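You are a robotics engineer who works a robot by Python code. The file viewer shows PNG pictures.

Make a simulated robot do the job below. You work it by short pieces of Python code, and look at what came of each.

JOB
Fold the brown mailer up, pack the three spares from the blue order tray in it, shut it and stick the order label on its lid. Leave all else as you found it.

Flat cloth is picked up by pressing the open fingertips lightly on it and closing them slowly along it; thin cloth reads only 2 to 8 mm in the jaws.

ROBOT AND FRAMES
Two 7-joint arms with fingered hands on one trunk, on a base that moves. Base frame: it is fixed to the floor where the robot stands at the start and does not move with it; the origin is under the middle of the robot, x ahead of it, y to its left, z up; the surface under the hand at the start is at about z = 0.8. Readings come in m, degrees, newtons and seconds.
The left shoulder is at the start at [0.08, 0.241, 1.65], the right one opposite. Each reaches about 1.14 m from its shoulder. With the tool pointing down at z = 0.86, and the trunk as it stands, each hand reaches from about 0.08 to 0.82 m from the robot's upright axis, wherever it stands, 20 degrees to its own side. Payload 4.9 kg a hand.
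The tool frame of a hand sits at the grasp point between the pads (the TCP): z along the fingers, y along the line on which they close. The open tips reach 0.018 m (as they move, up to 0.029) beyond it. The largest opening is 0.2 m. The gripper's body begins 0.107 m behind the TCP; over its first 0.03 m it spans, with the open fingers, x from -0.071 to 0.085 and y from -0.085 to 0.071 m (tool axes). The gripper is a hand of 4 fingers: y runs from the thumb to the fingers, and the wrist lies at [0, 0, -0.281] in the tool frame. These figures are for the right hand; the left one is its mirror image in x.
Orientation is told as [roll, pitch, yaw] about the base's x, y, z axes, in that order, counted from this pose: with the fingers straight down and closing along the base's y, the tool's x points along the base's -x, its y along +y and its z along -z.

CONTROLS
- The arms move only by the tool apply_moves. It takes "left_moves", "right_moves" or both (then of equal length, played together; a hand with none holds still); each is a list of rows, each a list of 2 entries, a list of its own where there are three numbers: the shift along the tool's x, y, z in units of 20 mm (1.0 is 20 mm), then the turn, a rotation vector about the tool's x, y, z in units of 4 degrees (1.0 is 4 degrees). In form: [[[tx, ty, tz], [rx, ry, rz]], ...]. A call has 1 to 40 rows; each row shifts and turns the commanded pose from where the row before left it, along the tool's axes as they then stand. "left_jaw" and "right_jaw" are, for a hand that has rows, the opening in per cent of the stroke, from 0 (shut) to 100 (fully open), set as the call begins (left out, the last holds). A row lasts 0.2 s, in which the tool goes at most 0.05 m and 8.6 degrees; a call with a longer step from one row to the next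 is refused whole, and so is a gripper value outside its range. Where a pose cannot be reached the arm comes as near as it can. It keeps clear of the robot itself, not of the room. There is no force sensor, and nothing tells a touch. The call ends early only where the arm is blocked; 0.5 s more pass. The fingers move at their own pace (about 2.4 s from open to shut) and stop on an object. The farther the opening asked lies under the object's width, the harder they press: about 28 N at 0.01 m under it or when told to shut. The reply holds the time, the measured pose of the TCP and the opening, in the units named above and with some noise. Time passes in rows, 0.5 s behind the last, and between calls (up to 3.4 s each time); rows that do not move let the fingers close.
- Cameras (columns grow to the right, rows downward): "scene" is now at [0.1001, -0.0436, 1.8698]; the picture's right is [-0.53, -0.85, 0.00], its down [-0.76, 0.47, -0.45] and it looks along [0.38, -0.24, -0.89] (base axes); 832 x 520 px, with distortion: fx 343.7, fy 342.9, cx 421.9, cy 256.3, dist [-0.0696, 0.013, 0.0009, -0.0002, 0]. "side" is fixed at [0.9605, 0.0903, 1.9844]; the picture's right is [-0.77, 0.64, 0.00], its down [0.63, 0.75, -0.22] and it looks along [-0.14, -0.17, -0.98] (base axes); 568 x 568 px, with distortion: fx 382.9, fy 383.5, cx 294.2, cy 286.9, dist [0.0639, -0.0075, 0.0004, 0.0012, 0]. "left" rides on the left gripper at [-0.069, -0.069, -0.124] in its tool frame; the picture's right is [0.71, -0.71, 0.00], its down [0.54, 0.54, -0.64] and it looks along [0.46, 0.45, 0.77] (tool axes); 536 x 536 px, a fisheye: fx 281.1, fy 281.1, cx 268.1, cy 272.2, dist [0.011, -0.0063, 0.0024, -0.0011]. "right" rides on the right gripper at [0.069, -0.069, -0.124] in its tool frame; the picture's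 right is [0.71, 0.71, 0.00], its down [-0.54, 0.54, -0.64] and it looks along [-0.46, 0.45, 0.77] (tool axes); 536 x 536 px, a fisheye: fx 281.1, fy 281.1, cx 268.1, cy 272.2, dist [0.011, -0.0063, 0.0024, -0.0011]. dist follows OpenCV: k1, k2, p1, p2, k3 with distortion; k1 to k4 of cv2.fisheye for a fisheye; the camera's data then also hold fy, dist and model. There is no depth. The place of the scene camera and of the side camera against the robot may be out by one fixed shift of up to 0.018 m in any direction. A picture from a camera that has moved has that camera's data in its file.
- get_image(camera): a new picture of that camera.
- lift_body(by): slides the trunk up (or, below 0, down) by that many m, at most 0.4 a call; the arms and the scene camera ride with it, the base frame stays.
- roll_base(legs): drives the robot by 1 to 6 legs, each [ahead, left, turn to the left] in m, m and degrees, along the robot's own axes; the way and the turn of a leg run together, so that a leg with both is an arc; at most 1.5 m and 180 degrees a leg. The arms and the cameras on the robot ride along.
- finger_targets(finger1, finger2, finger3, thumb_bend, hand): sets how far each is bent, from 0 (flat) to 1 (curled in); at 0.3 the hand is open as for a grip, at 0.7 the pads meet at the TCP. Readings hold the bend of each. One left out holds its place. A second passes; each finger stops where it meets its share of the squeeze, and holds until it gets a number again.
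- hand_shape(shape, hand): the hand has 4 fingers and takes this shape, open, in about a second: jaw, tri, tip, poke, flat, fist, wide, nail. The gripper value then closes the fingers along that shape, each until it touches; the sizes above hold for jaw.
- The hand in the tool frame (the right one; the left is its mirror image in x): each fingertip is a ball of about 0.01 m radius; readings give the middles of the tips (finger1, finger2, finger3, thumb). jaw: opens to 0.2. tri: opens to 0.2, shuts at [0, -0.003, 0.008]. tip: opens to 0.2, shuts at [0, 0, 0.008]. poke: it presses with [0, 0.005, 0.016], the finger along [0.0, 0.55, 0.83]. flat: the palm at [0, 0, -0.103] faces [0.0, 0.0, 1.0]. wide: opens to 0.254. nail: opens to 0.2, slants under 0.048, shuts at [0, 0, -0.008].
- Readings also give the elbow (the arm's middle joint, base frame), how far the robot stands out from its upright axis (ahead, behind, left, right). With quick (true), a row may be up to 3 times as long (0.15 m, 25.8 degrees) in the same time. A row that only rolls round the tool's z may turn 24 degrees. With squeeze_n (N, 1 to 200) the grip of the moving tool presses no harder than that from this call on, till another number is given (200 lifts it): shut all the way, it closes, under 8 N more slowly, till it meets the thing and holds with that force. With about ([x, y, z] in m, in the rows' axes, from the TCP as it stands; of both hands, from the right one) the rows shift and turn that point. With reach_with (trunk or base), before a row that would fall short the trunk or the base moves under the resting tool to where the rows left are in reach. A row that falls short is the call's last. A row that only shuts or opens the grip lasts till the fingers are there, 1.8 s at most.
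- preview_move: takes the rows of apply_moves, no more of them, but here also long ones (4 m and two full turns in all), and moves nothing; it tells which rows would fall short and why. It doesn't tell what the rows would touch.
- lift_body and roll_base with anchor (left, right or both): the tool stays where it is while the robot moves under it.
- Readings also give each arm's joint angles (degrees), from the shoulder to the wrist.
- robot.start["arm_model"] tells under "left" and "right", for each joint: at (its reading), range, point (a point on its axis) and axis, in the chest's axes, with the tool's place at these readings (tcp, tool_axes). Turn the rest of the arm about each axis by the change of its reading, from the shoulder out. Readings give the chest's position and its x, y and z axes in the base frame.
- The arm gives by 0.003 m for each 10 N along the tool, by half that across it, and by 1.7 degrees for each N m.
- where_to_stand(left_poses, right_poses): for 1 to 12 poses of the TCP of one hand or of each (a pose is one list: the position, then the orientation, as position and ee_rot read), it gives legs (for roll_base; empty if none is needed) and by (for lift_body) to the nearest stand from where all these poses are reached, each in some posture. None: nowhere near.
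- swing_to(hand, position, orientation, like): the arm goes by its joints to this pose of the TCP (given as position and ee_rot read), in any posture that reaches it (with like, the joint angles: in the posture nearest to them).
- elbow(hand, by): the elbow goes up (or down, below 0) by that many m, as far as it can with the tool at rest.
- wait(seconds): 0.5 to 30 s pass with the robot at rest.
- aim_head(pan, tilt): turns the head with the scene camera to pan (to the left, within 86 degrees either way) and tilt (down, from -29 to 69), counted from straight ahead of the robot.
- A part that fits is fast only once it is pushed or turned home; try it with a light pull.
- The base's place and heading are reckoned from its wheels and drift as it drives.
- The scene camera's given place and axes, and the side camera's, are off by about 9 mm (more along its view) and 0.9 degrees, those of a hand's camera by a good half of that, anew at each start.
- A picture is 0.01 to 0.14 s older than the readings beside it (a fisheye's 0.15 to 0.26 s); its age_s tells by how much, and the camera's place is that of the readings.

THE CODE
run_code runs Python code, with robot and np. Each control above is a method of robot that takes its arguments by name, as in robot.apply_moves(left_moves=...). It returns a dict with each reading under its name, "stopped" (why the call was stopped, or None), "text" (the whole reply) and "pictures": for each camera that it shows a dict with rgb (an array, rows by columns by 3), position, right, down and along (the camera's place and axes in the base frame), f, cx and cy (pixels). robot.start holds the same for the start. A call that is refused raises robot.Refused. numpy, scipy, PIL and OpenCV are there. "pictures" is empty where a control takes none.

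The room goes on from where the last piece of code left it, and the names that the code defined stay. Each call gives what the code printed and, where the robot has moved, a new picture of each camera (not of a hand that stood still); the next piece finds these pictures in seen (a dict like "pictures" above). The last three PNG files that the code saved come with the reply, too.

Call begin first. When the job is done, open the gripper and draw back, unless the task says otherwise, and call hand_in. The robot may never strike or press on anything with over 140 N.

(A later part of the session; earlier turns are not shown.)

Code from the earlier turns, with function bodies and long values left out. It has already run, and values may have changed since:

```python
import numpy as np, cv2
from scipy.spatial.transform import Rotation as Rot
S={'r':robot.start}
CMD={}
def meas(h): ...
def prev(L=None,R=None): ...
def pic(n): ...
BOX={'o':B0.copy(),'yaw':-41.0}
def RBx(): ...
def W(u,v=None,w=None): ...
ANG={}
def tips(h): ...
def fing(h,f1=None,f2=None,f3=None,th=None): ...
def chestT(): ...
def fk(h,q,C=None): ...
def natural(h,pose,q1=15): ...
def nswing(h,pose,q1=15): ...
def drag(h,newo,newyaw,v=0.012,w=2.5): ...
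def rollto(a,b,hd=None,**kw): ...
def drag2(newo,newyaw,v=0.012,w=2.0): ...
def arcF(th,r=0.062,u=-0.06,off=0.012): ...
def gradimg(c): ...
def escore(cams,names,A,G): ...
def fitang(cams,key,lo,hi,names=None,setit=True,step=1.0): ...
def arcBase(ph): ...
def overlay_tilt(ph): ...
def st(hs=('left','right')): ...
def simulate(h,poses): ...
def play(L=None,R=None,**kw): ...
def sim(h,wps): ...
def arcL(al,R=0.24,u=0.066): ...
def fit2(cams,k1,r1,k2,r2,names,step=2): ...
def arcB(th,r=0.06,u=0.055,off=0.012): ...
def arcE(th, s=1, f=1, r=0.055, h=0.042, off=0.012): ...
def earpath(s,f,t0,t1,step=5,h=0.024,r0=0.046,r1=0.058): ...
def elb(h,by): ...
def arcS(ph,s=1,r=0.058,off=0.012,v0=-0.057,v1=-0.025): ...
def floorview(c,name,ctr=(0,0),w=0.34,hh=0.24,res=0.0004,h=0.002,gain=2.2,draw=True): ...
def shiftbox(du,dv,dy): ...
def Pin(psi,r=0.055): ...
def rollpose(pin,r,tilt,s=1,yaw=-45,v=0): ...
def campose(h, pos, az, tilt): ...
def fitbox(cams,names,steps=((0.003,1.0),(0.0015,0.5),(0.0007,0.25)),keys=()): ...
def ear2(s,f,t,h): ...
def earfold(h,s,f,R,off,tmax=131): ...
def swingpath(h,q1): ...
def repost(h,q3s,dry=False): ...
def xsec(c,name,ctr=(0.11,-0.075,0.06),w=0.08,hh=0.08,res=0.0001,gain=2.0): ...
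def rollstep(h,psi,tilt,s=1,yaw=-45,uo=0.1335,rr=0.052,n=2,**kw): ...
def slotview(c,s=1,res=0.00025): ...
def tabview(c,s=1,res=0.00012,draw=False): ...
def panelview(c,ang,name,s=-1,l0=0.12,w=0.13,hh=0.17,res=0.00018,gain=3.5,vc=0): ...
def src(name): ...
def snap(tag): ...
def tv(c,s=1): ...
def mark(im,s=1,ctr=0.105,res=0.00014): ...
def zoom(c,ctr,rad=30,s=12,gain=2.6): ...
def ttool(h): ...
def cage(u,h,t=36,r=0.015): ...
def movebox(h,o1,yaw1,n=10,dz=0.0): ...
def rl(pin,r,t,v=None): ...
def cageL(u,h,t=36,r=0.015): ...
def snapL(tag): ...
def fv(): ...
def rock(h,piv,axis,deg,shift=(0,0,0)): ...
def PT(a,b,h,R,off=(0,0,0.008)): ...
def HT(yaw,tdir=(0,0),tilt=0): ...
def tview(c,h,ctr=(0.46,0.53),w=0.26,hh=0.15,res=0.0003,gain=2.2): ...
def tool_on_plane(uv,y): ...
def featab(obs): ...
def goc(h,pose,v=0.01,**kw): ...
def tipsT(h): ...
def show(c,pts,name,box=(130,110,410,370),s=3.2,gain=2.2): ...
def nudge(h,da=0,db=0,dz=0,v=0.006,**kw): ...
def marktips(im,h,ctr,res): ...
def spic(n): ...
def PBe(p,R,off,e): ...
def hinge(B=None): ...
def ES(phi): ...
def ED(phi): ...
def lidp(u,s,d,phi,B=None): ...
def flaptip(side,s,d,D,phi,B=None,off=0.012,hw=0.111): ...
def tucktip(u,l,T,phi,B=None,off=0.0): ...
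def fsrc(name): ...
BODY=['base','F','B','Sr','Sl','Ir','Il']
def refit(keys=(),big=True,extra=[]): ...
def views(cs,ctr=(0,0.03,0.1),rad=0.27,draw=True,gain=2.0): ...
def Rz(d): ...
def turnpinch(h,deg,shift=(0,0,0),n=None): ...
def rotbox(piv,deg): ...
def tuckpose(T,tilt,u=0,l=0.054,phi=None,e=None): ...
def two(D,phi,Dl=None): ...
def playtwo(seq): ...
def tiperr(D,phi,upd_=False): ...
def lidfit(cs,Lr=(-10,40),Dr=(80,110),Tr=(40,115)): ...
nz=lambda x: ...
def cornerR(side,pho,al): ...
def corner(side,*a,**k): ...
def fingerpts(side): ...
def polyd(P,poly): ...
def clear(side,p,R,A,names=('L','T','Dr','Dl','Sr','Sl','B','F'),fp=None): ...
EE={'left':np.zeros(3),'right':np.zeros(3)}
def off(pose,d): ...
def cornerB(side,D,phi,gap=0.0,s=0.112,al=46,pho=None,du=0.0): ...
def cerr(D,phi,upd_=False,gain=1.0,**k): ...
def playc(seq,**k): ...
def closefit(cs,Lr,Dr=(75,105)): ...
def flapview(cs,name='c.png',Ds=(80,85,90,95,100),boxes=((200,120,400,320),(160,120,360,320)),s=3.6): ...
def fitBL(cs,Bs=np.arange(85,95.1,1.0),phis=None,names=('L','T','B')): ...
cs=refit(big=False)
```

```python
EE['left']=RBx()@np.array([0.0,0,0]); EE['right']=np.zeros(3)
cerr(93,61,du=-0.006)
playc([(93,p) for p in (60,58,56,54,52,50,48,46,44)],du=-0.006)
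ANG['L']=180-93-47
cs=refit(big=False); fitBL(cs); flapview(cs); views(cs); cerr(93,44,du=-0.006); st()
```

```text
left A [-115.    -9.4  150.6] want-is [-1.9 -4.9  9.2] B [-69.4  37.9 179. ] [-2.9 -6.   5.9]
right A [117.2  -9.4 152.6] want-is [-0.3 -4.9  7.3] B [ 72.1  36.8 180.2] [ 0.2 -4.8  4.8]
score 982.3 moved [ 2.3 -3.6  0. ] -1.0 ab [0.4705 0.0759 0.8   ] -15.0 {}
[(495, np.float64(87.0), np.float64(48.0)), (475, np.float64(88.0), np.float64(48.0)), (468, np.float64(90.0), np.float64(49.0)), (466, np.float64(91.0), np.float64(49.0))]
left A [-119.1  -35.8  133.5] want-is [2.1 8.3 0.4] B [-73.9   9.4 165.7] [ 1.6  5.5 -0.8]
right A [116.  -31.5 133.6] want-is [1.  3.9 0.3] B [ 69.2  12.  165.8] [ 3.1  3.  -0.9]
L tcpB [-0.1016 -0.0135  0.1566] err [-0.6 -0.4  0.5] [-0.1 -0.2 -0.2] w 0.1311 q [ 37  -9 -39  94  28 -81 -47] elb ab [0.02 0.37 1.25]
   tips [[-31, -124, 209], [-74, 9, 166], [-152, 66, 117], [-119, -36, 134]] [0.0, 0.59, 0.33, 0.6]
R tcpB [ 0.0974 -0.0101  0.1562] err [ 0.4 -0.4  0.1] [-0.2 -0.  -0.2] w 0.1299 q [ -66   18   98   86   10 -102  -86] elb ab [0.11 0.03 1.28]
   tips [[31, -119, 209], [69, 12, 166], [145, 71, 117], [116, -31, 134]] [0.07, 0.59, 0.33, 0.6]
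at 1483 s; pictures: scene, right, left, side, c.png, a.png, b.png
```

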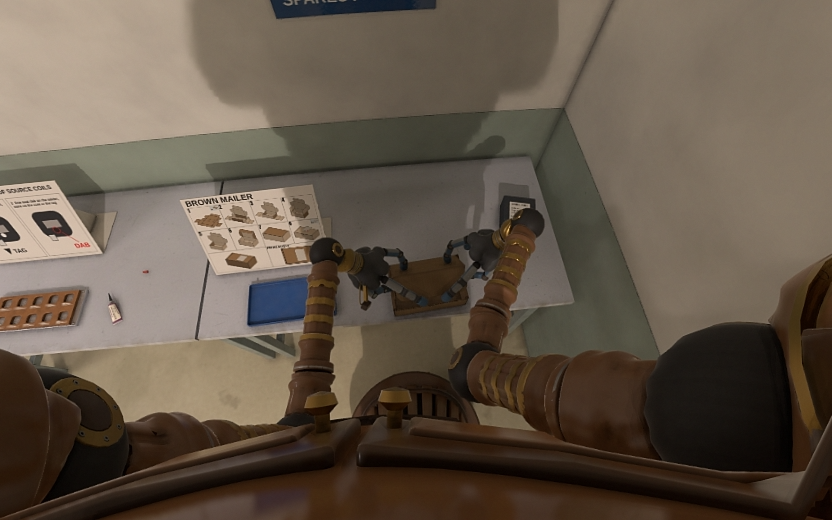

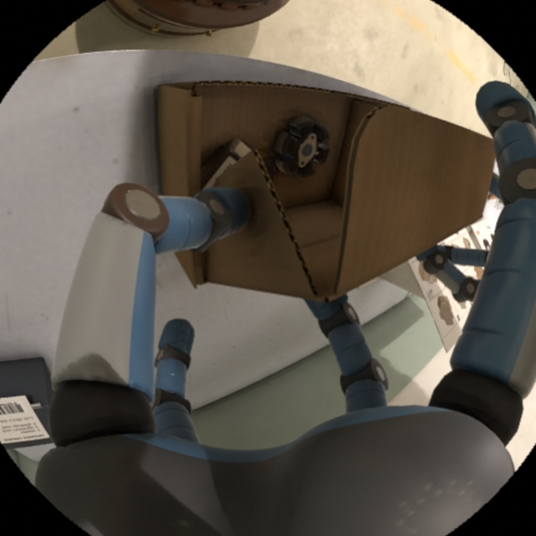

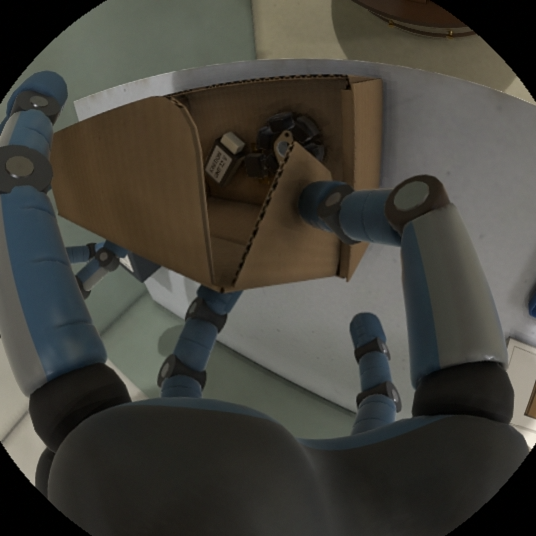

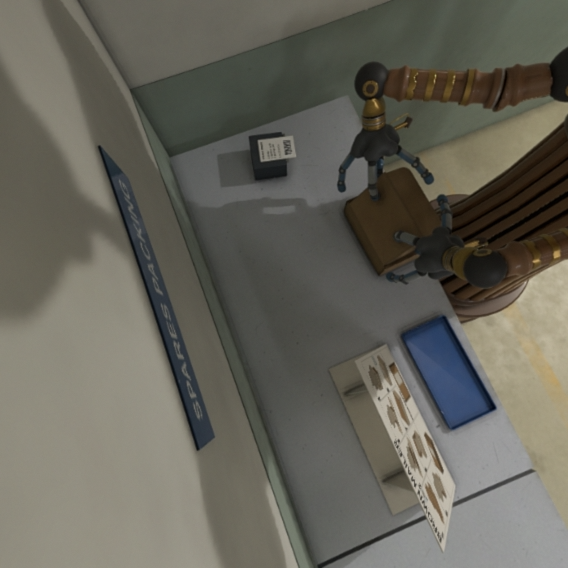

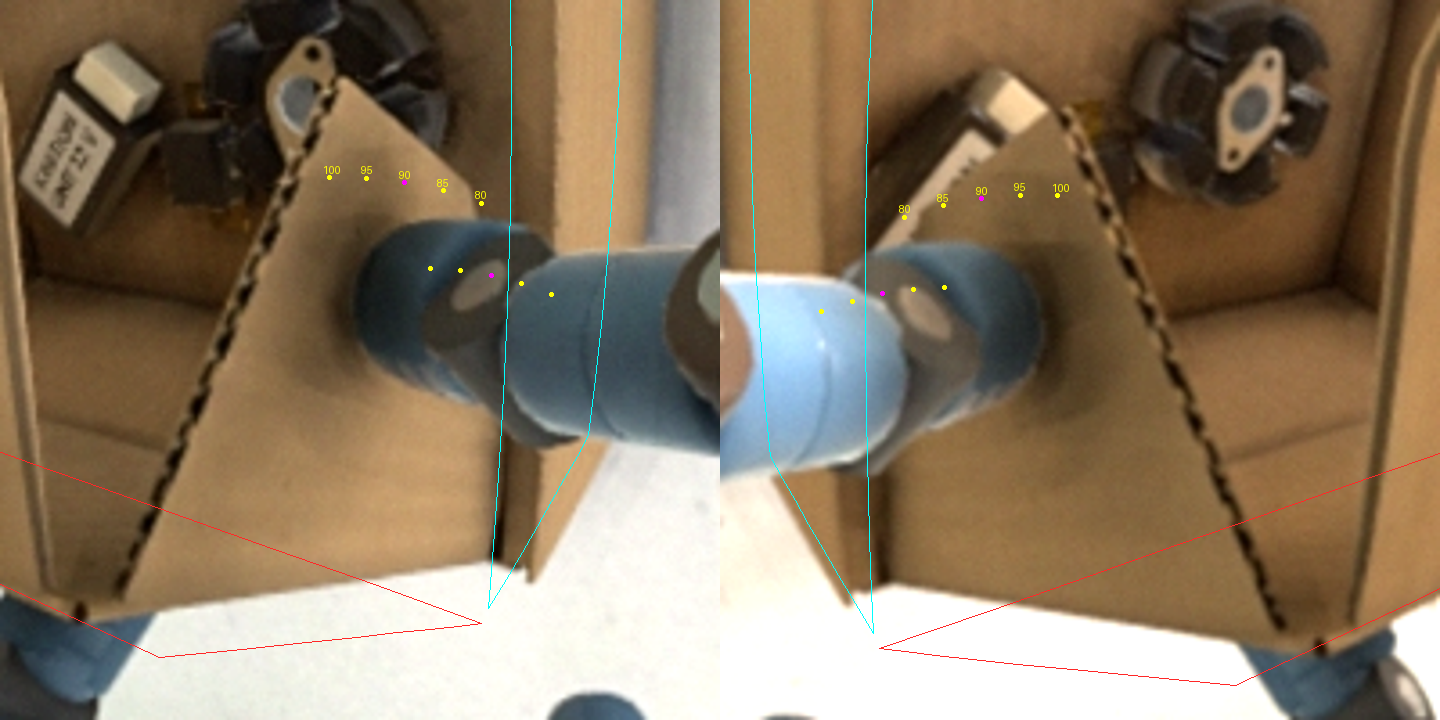

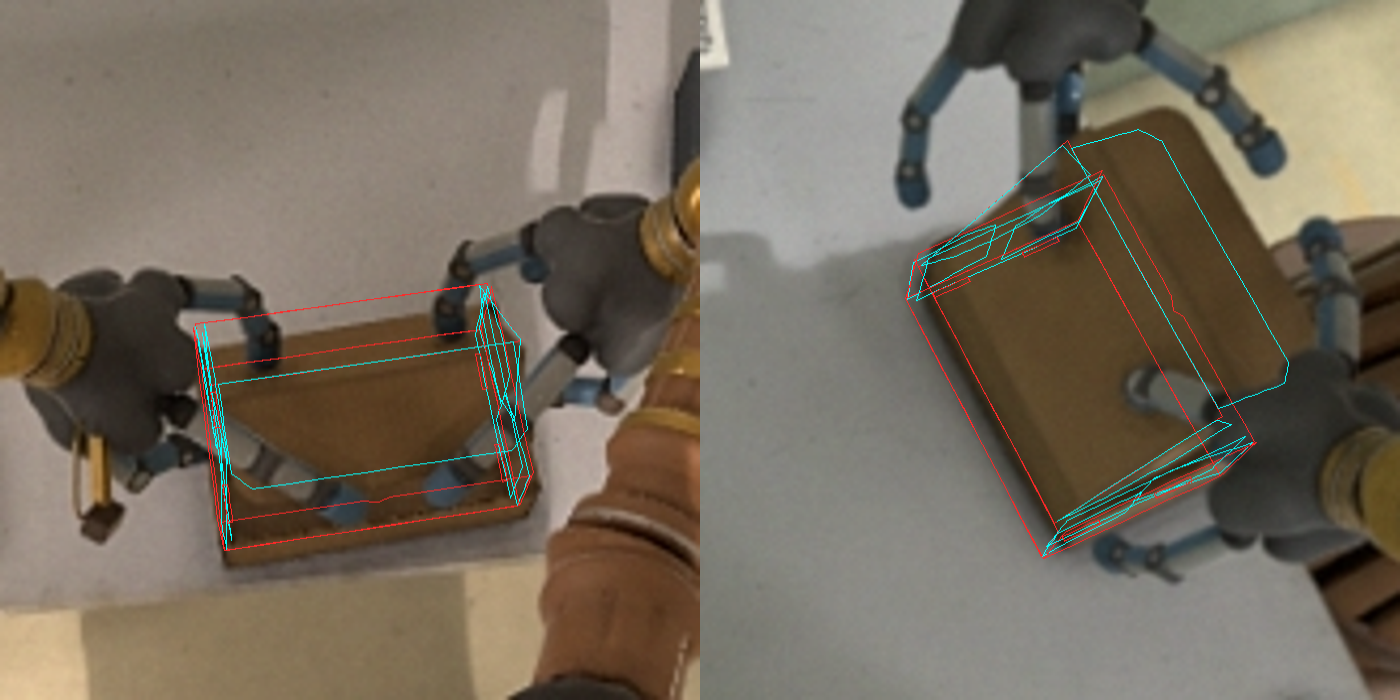

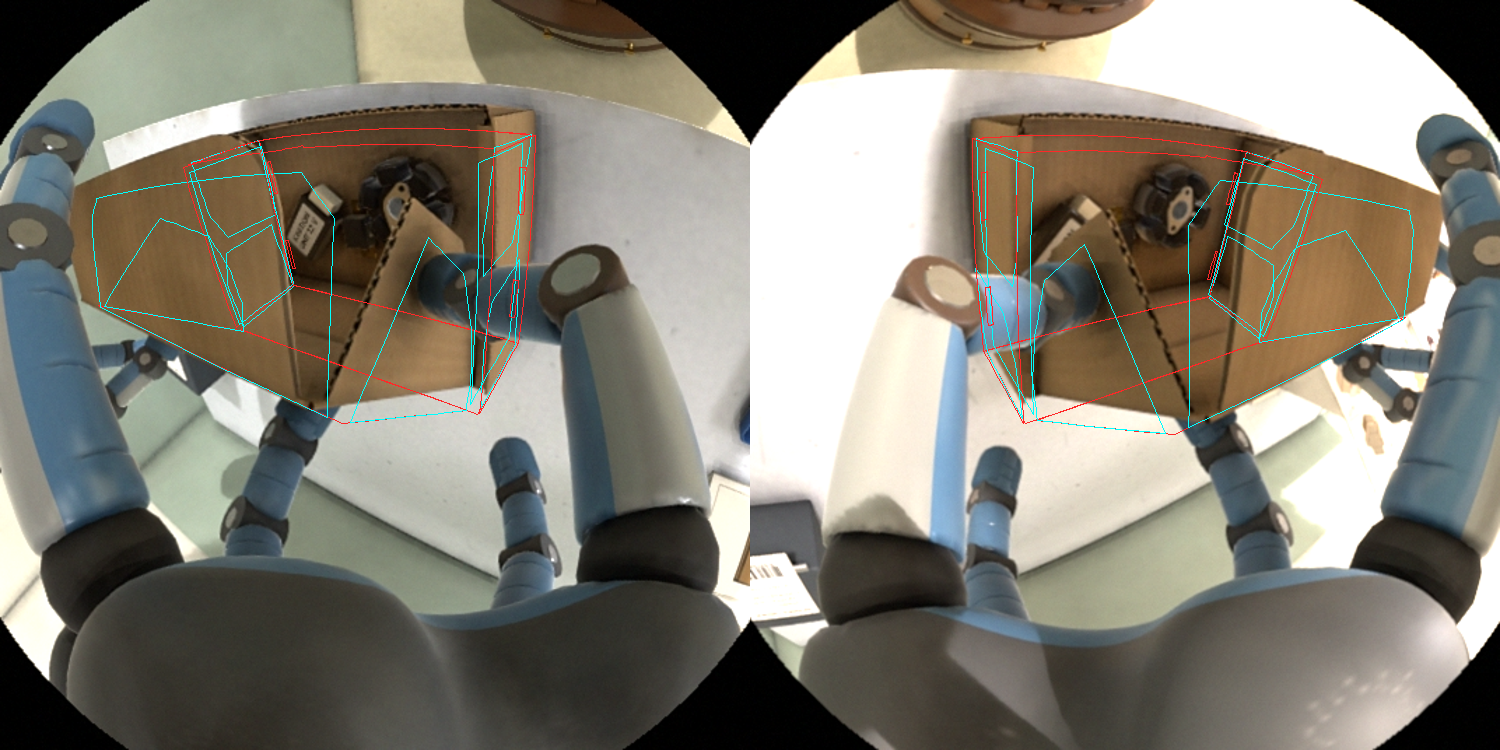

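```python
shiftbox(-0.002,-0.015,1.0); ANG['B']=93; ANG['L']=180-93-54
fitbox(cs,['base','F','Sr','Sl','Ir','Il'],steps=((0.003,1.0),(0.0015,0.5),(0.0007,0.25)))
fitBL(cs,Bs=np.arange(90,96.1,1.0)); fitbox(cs,BODY+['L','T'],steps=((0.0015,0.5),(0.0007,0.25)),keys=('L','T','F'))
flapview(cs); views(cs); st()
```

```text
{'o': array([ 0.45707161, -0.06652221,  0.8       ]), 'yaw': np.float64(-14.0)} [0.45539283 0.07718182 0.8       ]
score 1323.0 moved [ 1.5 -1.5  0. ] 0.25 ab [0.454  0.0756 0.8   ] -13.75 {}
[(806, np.float64(92.0), np.float64(53.0)), (771, np.float64(93.0), np.float64(53.0)), (745, np.float64(91.0), np.float64(52.0)), (737, np.float64(94.0), np.float64(54.0))]
score 2252.2 moved [-0.7  0.   0. ] -0.5 ab [0.454  0.0763 0.8   ] -14.25 {'L': 35.0, 'T': 64.4, 'F': 87.1}
L tcpB [-0.1004  0.0043  0.1566] err [-0.6 -0.4  0.5] [-0.1 -0.2 -0.2] w 0.1311 q [ 37  -9 -39  94  28 -81 -47] elb ab [0.02 0.37 1.25]
   tips [[-32, -107, 209], [-72, 27, 166], [-150, 85, 117], [-118, -18, 134]] [0.0, 0.59, 0.33, 0.6]
R tcpB [0.0986 0.0051 0.1562] err [ 0.3 -0.4  0.1] [-0.2 -0.  -0.2] w 0.1299 q [ -66   18   98   86   10 -102  -86] elb ab [0.11 0.03 1.28]
   tips [[30, -103, 209], [71, 28, 166], [148, 86, 117], [117, -17, 134]] [0.07, 0.59, 0.33, 0.6]
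at 1483 s; pictures: c.png, a.png, b.png
```

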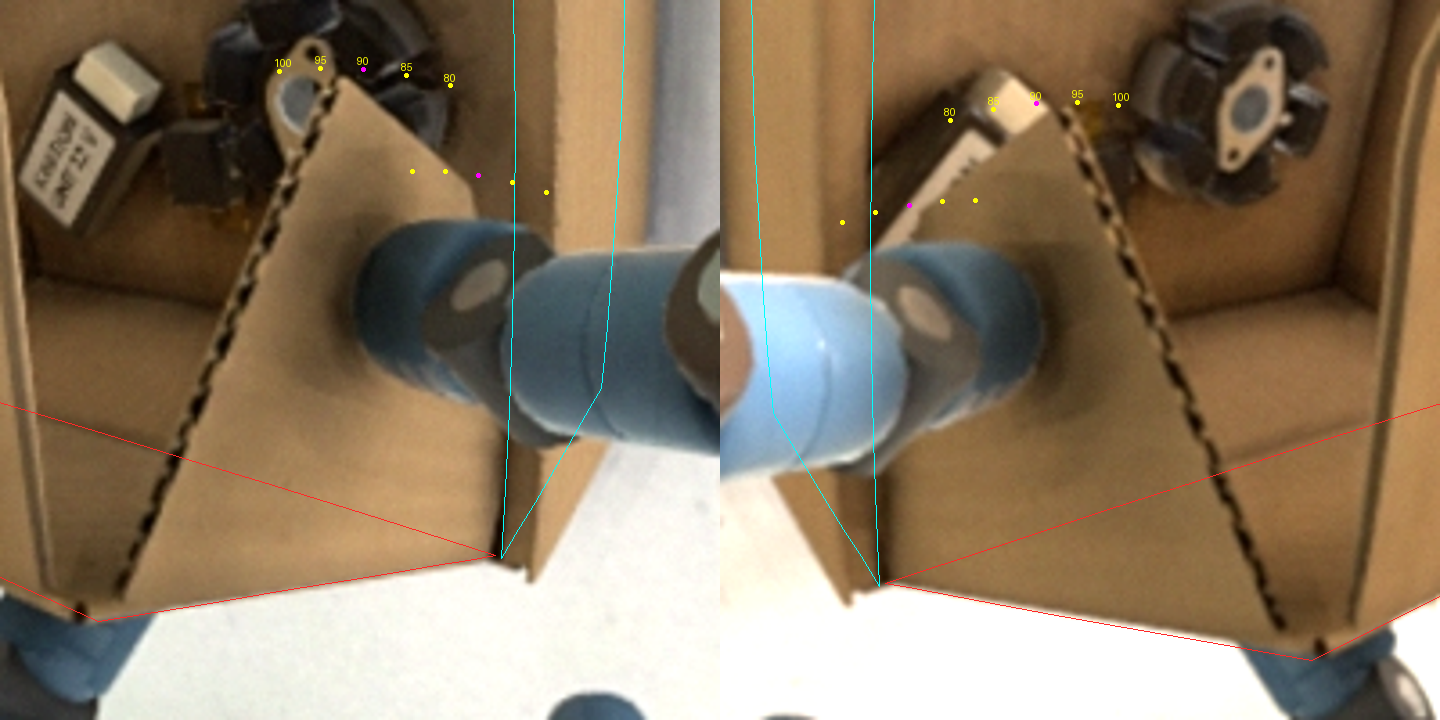

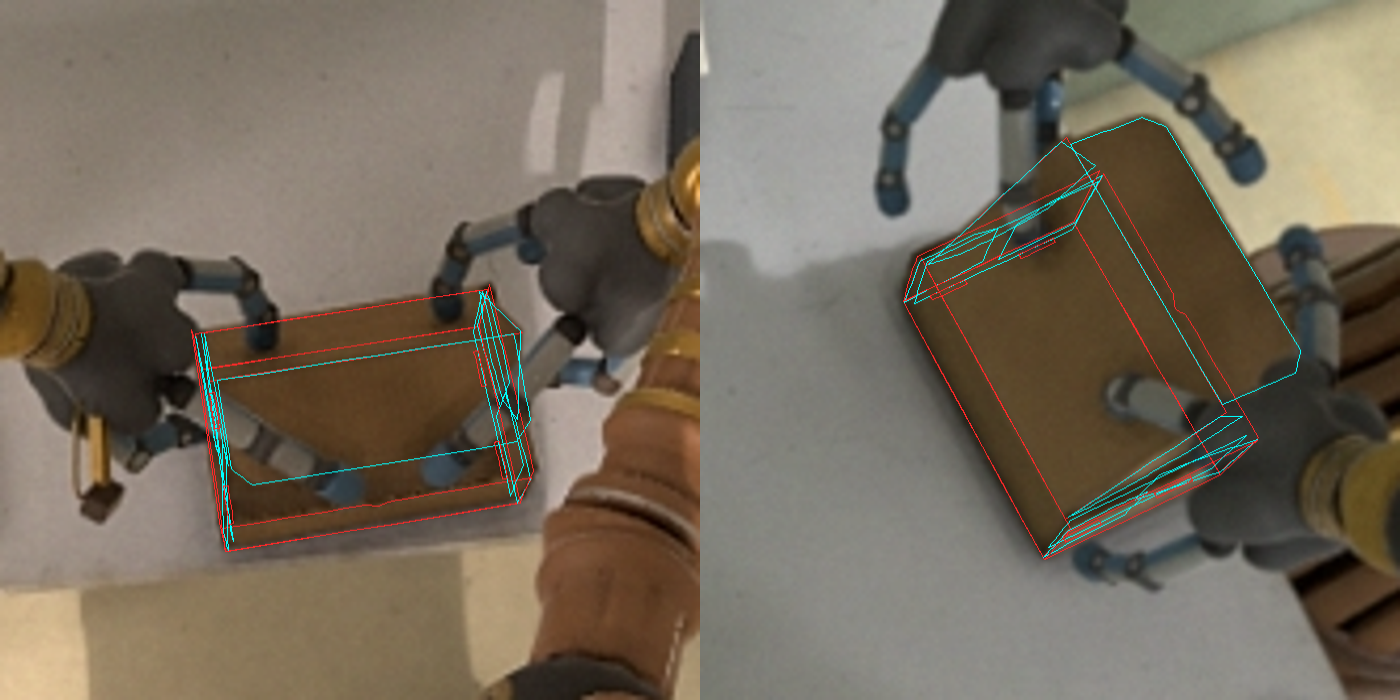

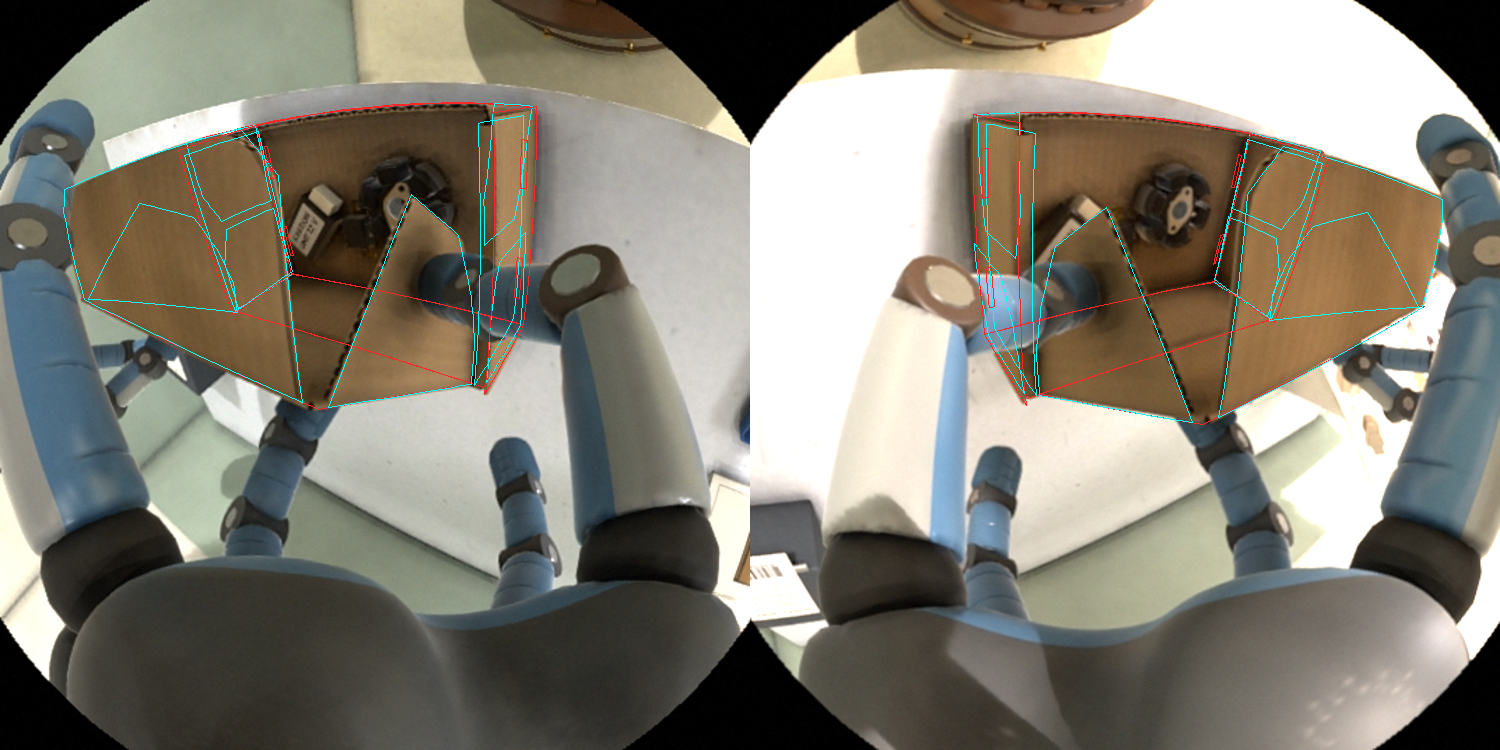

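```python
def state(cs=None,dphi=0,dT=0,dv=0,show=True):
    if dv: BOX['o']=W(0,dv,0)
    ANG['L']-=dphi; ANG['T']+=dT
    cs=cs or [spic('scene'),pic('side'),pic('left'),pic('right')]
    G=[gradimg(c) for c in cs]; o0=BOX['o'].copy(); res=[]
    for d in np.arange(-0.018,0.0181,0.003):
        BOX['o']=o0+RBx()@np.array([0,d,0]); res.append((escore(cs,['base','F','Sr','Sl','Ir','Il'],{},G),d))
    d=max(res)[1]; BOX['o']=o0+RBx()@np.array([0,d,0]); print('dv',round(d,3))
    fitbox(cs,['base','F','Sr','Sl','Ir','Il'],steps=((0.003,1.0),(0.0015,0.5),(0.0007,0.25)))
    p=fitBL(cs,Bs=np.arange(85,95.1,1.5),names=('L','B'))
    fitang(cs,'T',ANG['T']-15,ANG['T']+15)
    print('phi',p,'B',ANG['B'],'T',ANG['T'])
    if show: views(cs,ctr=(0,0,0.08),rad=0.22)
    return cs
fing('left',f1=0.22); fing('right',f1=0.22)
fing('left',f1=0.32); fing('right',f1=0.32)
cs=state(dphi=-3,dT=4); st()
```

```text
dv -0.0
score 1292.7 moved [ 0.7 -0.   0. ] 0.0 ab [0.454  0.0756 0.8   ] -14.25 {}
[(500, np.float64(91.0), np.float64(52.0)), (500, np.float64(92.5), np.float64(53.0)), (454, np.float64(89.5), np.float64(52.0)), (437, np.float64(89.5), np.float64(51.0))]
T [(78.375, 203.6), (53.375, 144.1)] med 151.9
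phi 52.0 B 91.0 T 78.375
L tcpB [-0.101   0.0041  0.1566] err [-0.5 -0.6  0.5] [-0.1 -0.3 -0.2] w 0.0936 q [ 37  -9 -39  94  28 -81 -47] elb ab [0.02 0.36 1.26]
   tips [[-42, -77, 183], [-73, 27, 166], [-150, 85, 116], [-119, -18, 134]] [0.33, 0.6, 0.33, 0.6]
R tcpB [0.0979 0.0051 0.1561] err [ 0.3 -0.4  0. ] [-0.4 -0.1 -0.1] w 0.0958 q [ -66   18   98   86   10 -102  -86] elb ab [0.11 0.03 1.28]
   tips [[38, -77, 183], [70, 27, 166], [147, 86, 117], [116, -17, 134]] [0.32, 0.59, 0.33, 0.6]
at 1487 s; pictures: scene, right, left, side, a.png, b.png
```

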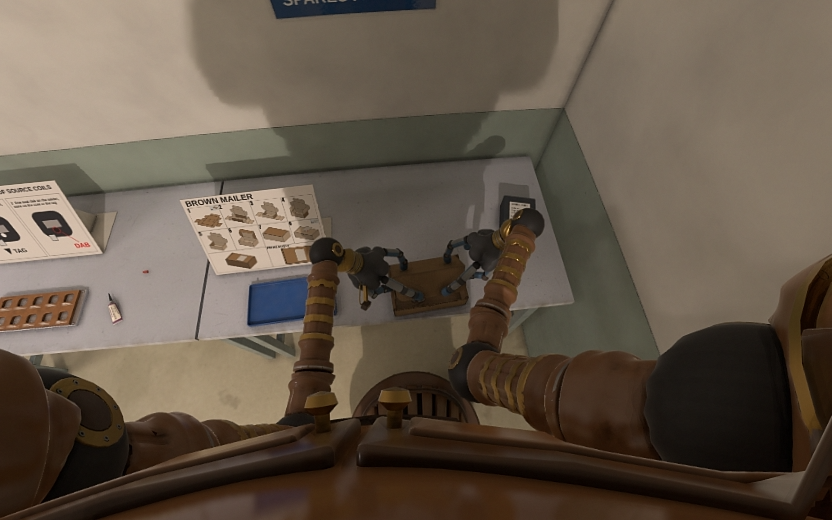

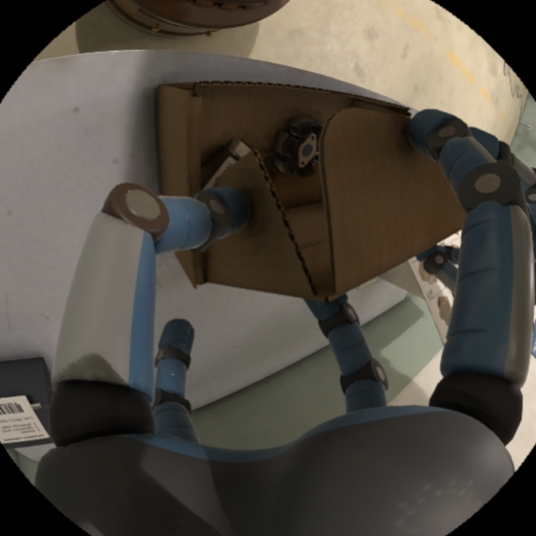

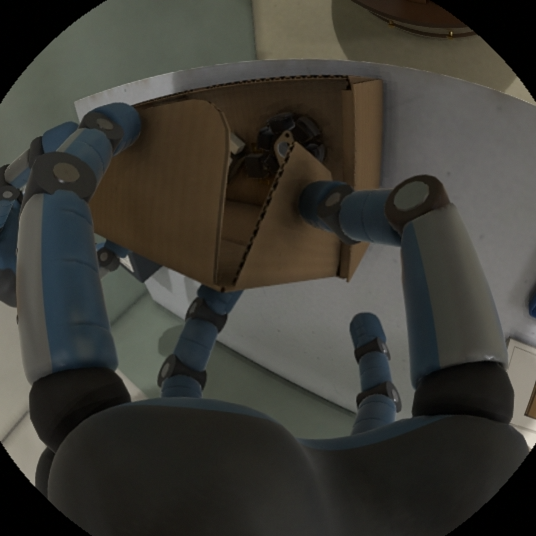

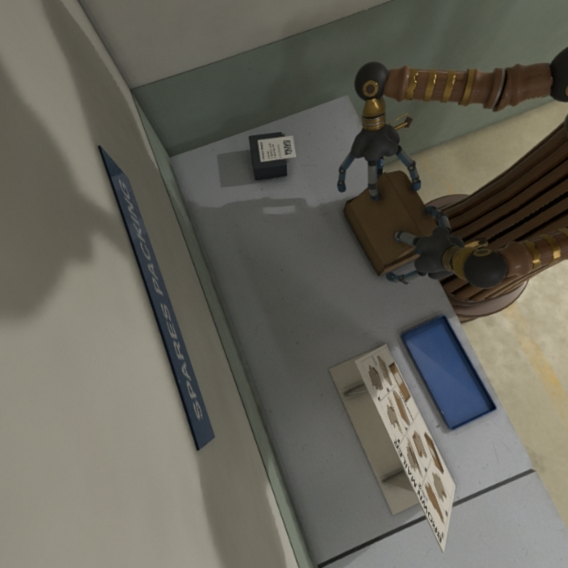

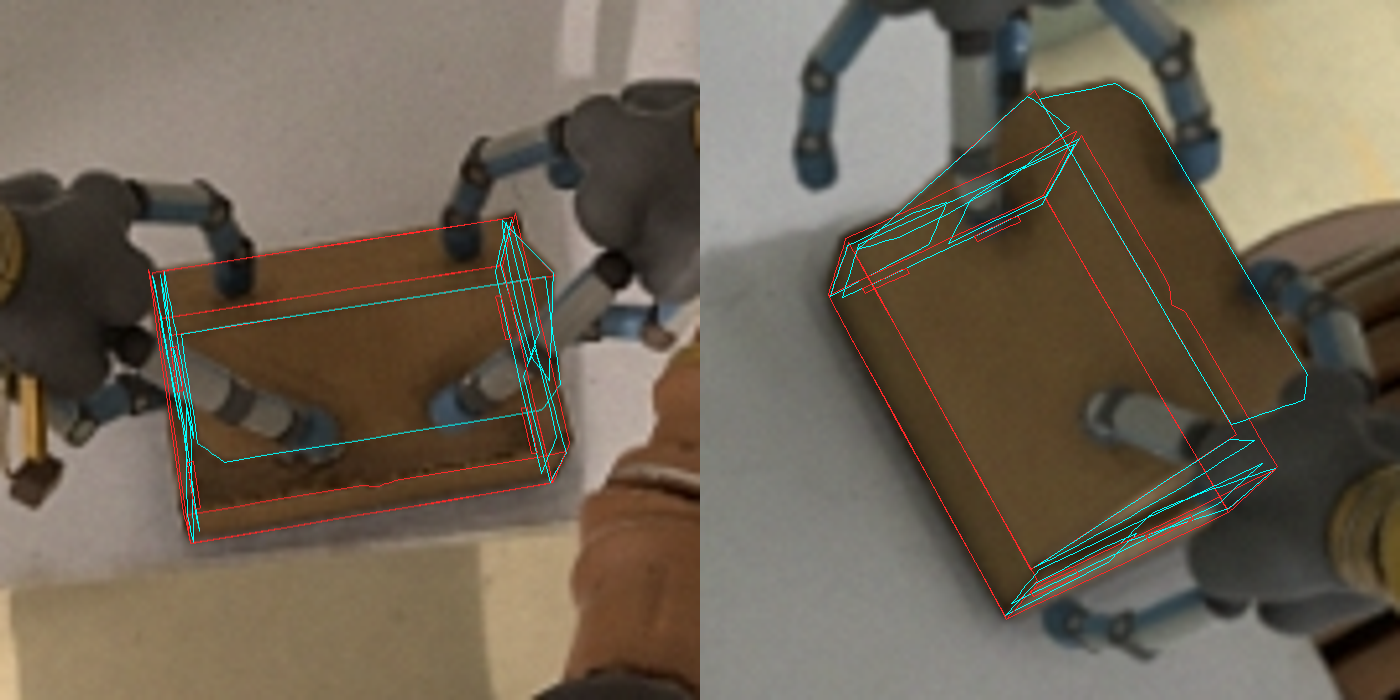

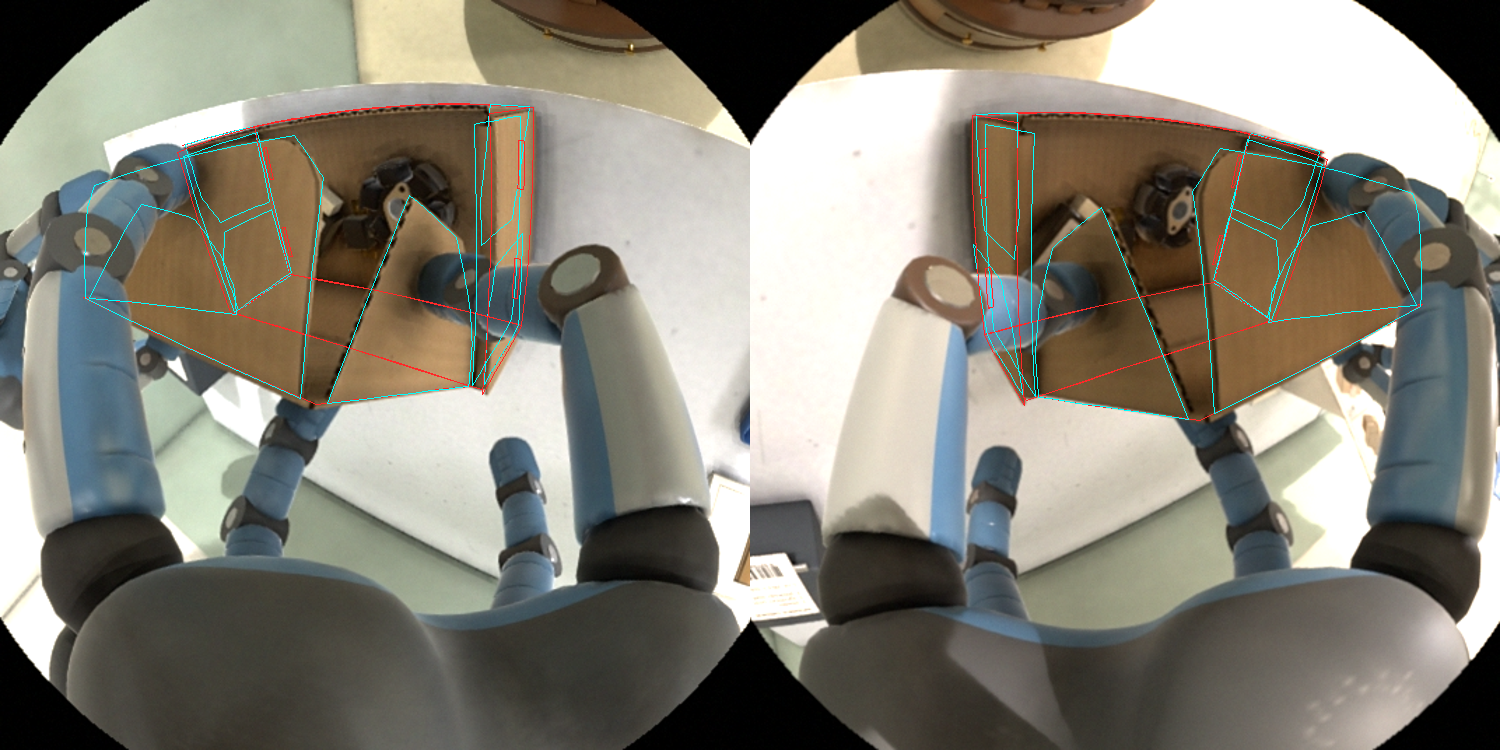

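```python
def Rx(d): return Rot.from_euler('x',d,degrees=True).as_matrix()
REF={}
def setref():
    for h in ('left','right'):
        p,R=meas(h); REF[h]=dict(R=RBx().T@R,t=np.array(S['r'][h+'_fingertips']),uB=tips(h)[1][0],e=CMD[h][0]-p,dR=CMD[h][1]@R.T)
def roofB(h,phi,T,l=0.062,o=0.009,B=None,f1=None,uB=None):
    r=REF[h]; t=r['t'].copy()
    if f1 is not None: t[0,0]=np.sign(t[0,0])*f1; t[0,2]=0.009
    d=r['R']@(t[0]-t[1]); dist=np.linalg.norm(d[1:])
    Pf=tucktip(0,l,T,phi,B,off=o); best=None
    for s in np.arange(0.04,0.145,0.0005):
        Pb=lidp(0,s,-o,phi,B); e=abs(np.linalg.norm(Pf-Pb)-dist)
        if best is None or e<best[0]: best=(e,s,Pb)
    _,s,Pb=best; w=Pf-Pb
    ang=np.degrees(np.arctan2(d[1]*w[2]-d[2]*w[1],d[1]*w[1]+d[2]*w[2])); R=Rx(ang)@r['R']
    Pb=Pb+np.array([r['uB'] if uB is None else uB,0,0]); p=Pb-R@t[1]
    return p,R,s,ang,t
def roof(h,*a,**k):
    p,R,s,ang,t=roofB(h,*a,**k); return (W(p)+REF[h]['e'],REF[h]['dR']@RBx()@R)
setref()
for phi,T,f1 in ((52.5,78,None),(48,80,None),(44,82,None),(44,86,0.092),(39,90,0.092),(35,96,0.085),(30,97,0.085),(25,97,0.085)):
    p,R,s,ang,t=roofB('right',phi,T,f1=f1); print(phi,T,'s',round(s,3),'rot',round(ang,1),np.round((t@R.T+p)*1000).astype(int).tolist())
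PL=[roof('left',48,80),roof('left',44,82),roof('left',39,90,f1=0.092),roof('left',35,96,f1=0.085),roof('left',25,97,f1=0.085)]
PR=[roof('right',48,80),roof('right',44,82),roof('right',39,90,f1=0.092),roof('right',35,96,f1=0.085),roof('right',25,97,f1=0.085)]
r=prev(PL,PR); sim('left',PL); sim('right',PR)
```

```text
52.5 78 s 0.09 rot -3.4 [[38, -73, 181], [70, 30, 158], [147, 85, 106], [116, -16, 128]]
48 80 s 0.089 rot 1.8 [[38, -80, 167], [70, 25, 153], [147, 85, 106], [116, -18, 120]]
44 82 s 0.088 rot 6.3 [[38, -85, 154], [70, 21, 148], [147, 84, 106], [116, -19, 112]]
44 86 s 0.099 rot 11.1 [[44, -82, 150], [70, 13, 156], [147, 79, 120], [116, -24, 116]]
39 90 s 0.096 rot 16.8 [[44, -85, 133], [70, 9, 148], [147, 79, 118], [116, -24, 105]]
35 96 s 0.099 rot 24.9 [[48, -83, 117], [70, 2, 145], [147, 75, 125], [116, -25, 98]]
30 97 s 0.098 rot 30.0 [[48, -85, 102], [70, -3, 138], [147, 72, 125], [116, -25, 88]]
25 97 s 0.098 rot 35.0 [[48, -86, 88], [70, -7, 131], [147, 68, 124], [116, -25, 79]]
every row is in reach
left fingertips at the last pose, as now bent (base frame): [[0.369, -0.004, 0.884], [0.467, 0.004, 0.93], [0.559, 0.06, 0.923], [0.461, 0.052, 0.879]]
right fingertips at the last pose, as now bent (base frame): [[0.345, -0.078, 0.885], [0.43, -0.133, 0.931], [0.485, -0.227, 0.924], [0.402, -0.173, 0.88]]
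[ 37 -10 -39  92  27 -78 -49] elb [0.01 0.36 1.26] wr [0.42 0.33 1.18] 0.0
[ 37 -13 -37  93  26 -73 -54] elb [-0.    0.35  1.26] wr [0.4  0.33 1.17] 0.0
[ 37 -17 -35  95  25 -69 -60] elb [-0.03  0.34  1.27] wr [0.37 0.33 1.16] 0.0
[ 36 -20 -33  96  26 -64 -66] elb [-0.05  0.33  1.27] wr [0.35 0.32 1.16] 0.0
[ 35 -24 -29  96  29 -55 -76] elb [-0.07  0.31  1.28] wr [0.31 0.32 1.14] 0.0
[ 34 -25 -27  94  33 -49 -83] elb [-0.09  0.31  1.28] wr [0.29 0.32 1.12] 0.0
[ 32 -26 -25  92  39 -43 -91] elb [-0.1   0.31  1.29] wr [0.27 0.32 1.1 ] 0.0
[ 32 -26 -25  92  39 -43 -91] elb [-0.1   0.31  1.29] wr [0.27 0.32 1.1 ] 0.0
[-69  17 101  85  12 -99 -88] elb [0.11 0.03 1.28] wr [ 0.45 -0.18  1.18] 0.0
[-76  18 109  86  14 -96 -92] elb [0.09 0.03 1.27] wr [ 0.43 -0.18  1.17] 0.0
[-82  19 118  88  16 -93 -97] elb [0.08 0.05 1.28] wr [ 0.41 -0.18  1.16] 0.0
[ -85   21  125   90   18  -91 -104] elb [0.07 0.06 1.28] wr [ 0.38 -0.18  1.16] 0.0
[ -87   24  132   91   22  -88 -114] elb [0.06 0.08 1.28] wr [ 0.35 -0.18  1.14] 0.0
[ -88   25  136   89   26  -85 -121] elb [0.06 0.09 1.29] wr [ 0.33 -0.18  1.12] 0.0
[ -88   25  139   87   30  -83 -128] elb [0.06 0.09 1.29] wr [ 0.31 -0.19  1.1 ] 0.0
[ -88   25  139   87   30  -83 -128] elb [0.06 0.09 1.29] wr [ 0.31 -0.19  1.1 ] 0.0
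at 1487 s; pictures: scene, side
```

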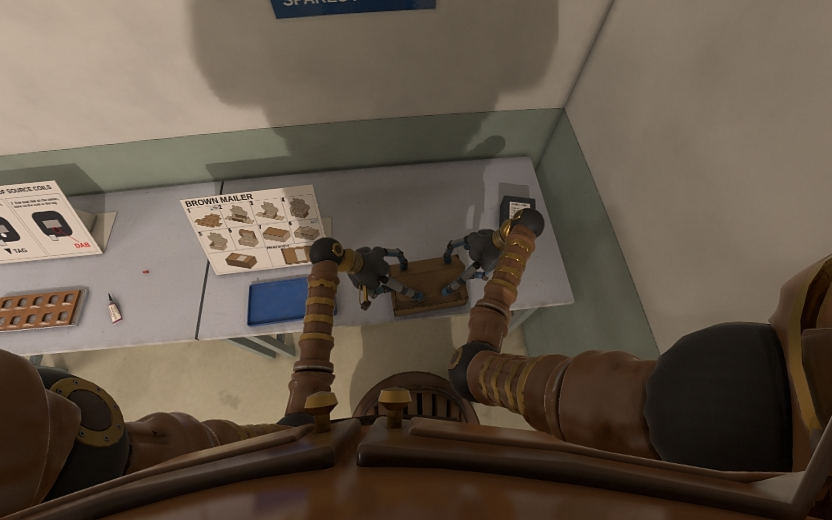

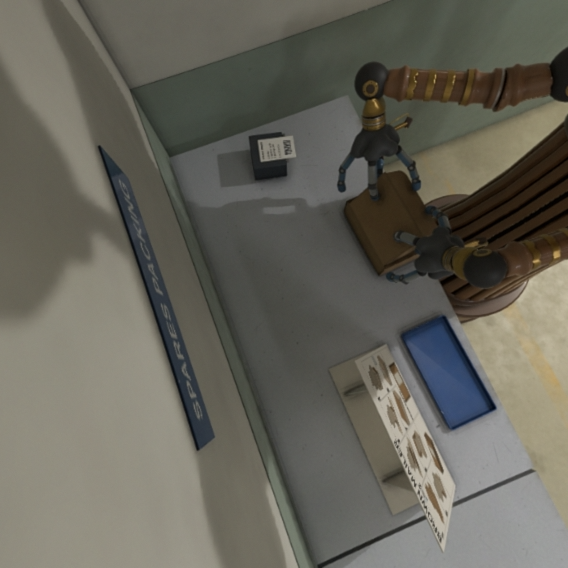

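```python
def playroof(seq,**k):
    play(L=[roof('left',*x,**k) for x in seq],R=[roof('right',*x,**k) for x in seq],tol=0.03)
playroof([(52,78),(50.5,79),(49,80),(47.5,81),(46,82),(44.5,83),(43,84)],o=0.0115,l=0.064)
cs=state(dphi=-8,dT=5); st()
```

```text
dv 0.003
score 1169.3 moved [ 0.7 -0.7  0. ] 0.0 ab [0.4563 0.075  0.8   ] -14.25 {}
[(505, np.float64(91.0), np.float64(42.0)), (503, np.float64(92.5), np.float64(43.0)), (499, np.float64(94.0), np.float64(43.0)), (490, np.float64(92.5), np.float64(42.0))]
T [(84.375, 209.5)] med 153.2
phi 42.0 B 91.0 T 84.375
L tcpB [-0.1005 -0.0052  0.1404] err [ 0.7 -0.5  1.3] [-0.   0.1 -0.3] w 0.093 q [ 36 -16 -35  95  25 -70 -59] elb ab [-0.02  0.34  1.27]
   tips [[-41, -88, 149], [-73, 14, 154], [-150, 82, 117], [-118, -22, 114]] [0.33, 0.6, 0.33, 0.6]
R tcpB [ 0.0968 -0.0055  0.1393] err [-0.1 -1.5  0.7] [-0.2  0.3  0.2] w 0.0957 q [-79  19 115  88  15 -94 -96] elb ab [0.09 0.05 1.28]
   tips [[37, -92, 150], [69, 14, 152], [145, 81, 115], [115, -22, 113]] [0.32, 0.6, 0.33, 0.6]
at 1490 s; pictures: scene, right, left, side, a.png, b.png
```

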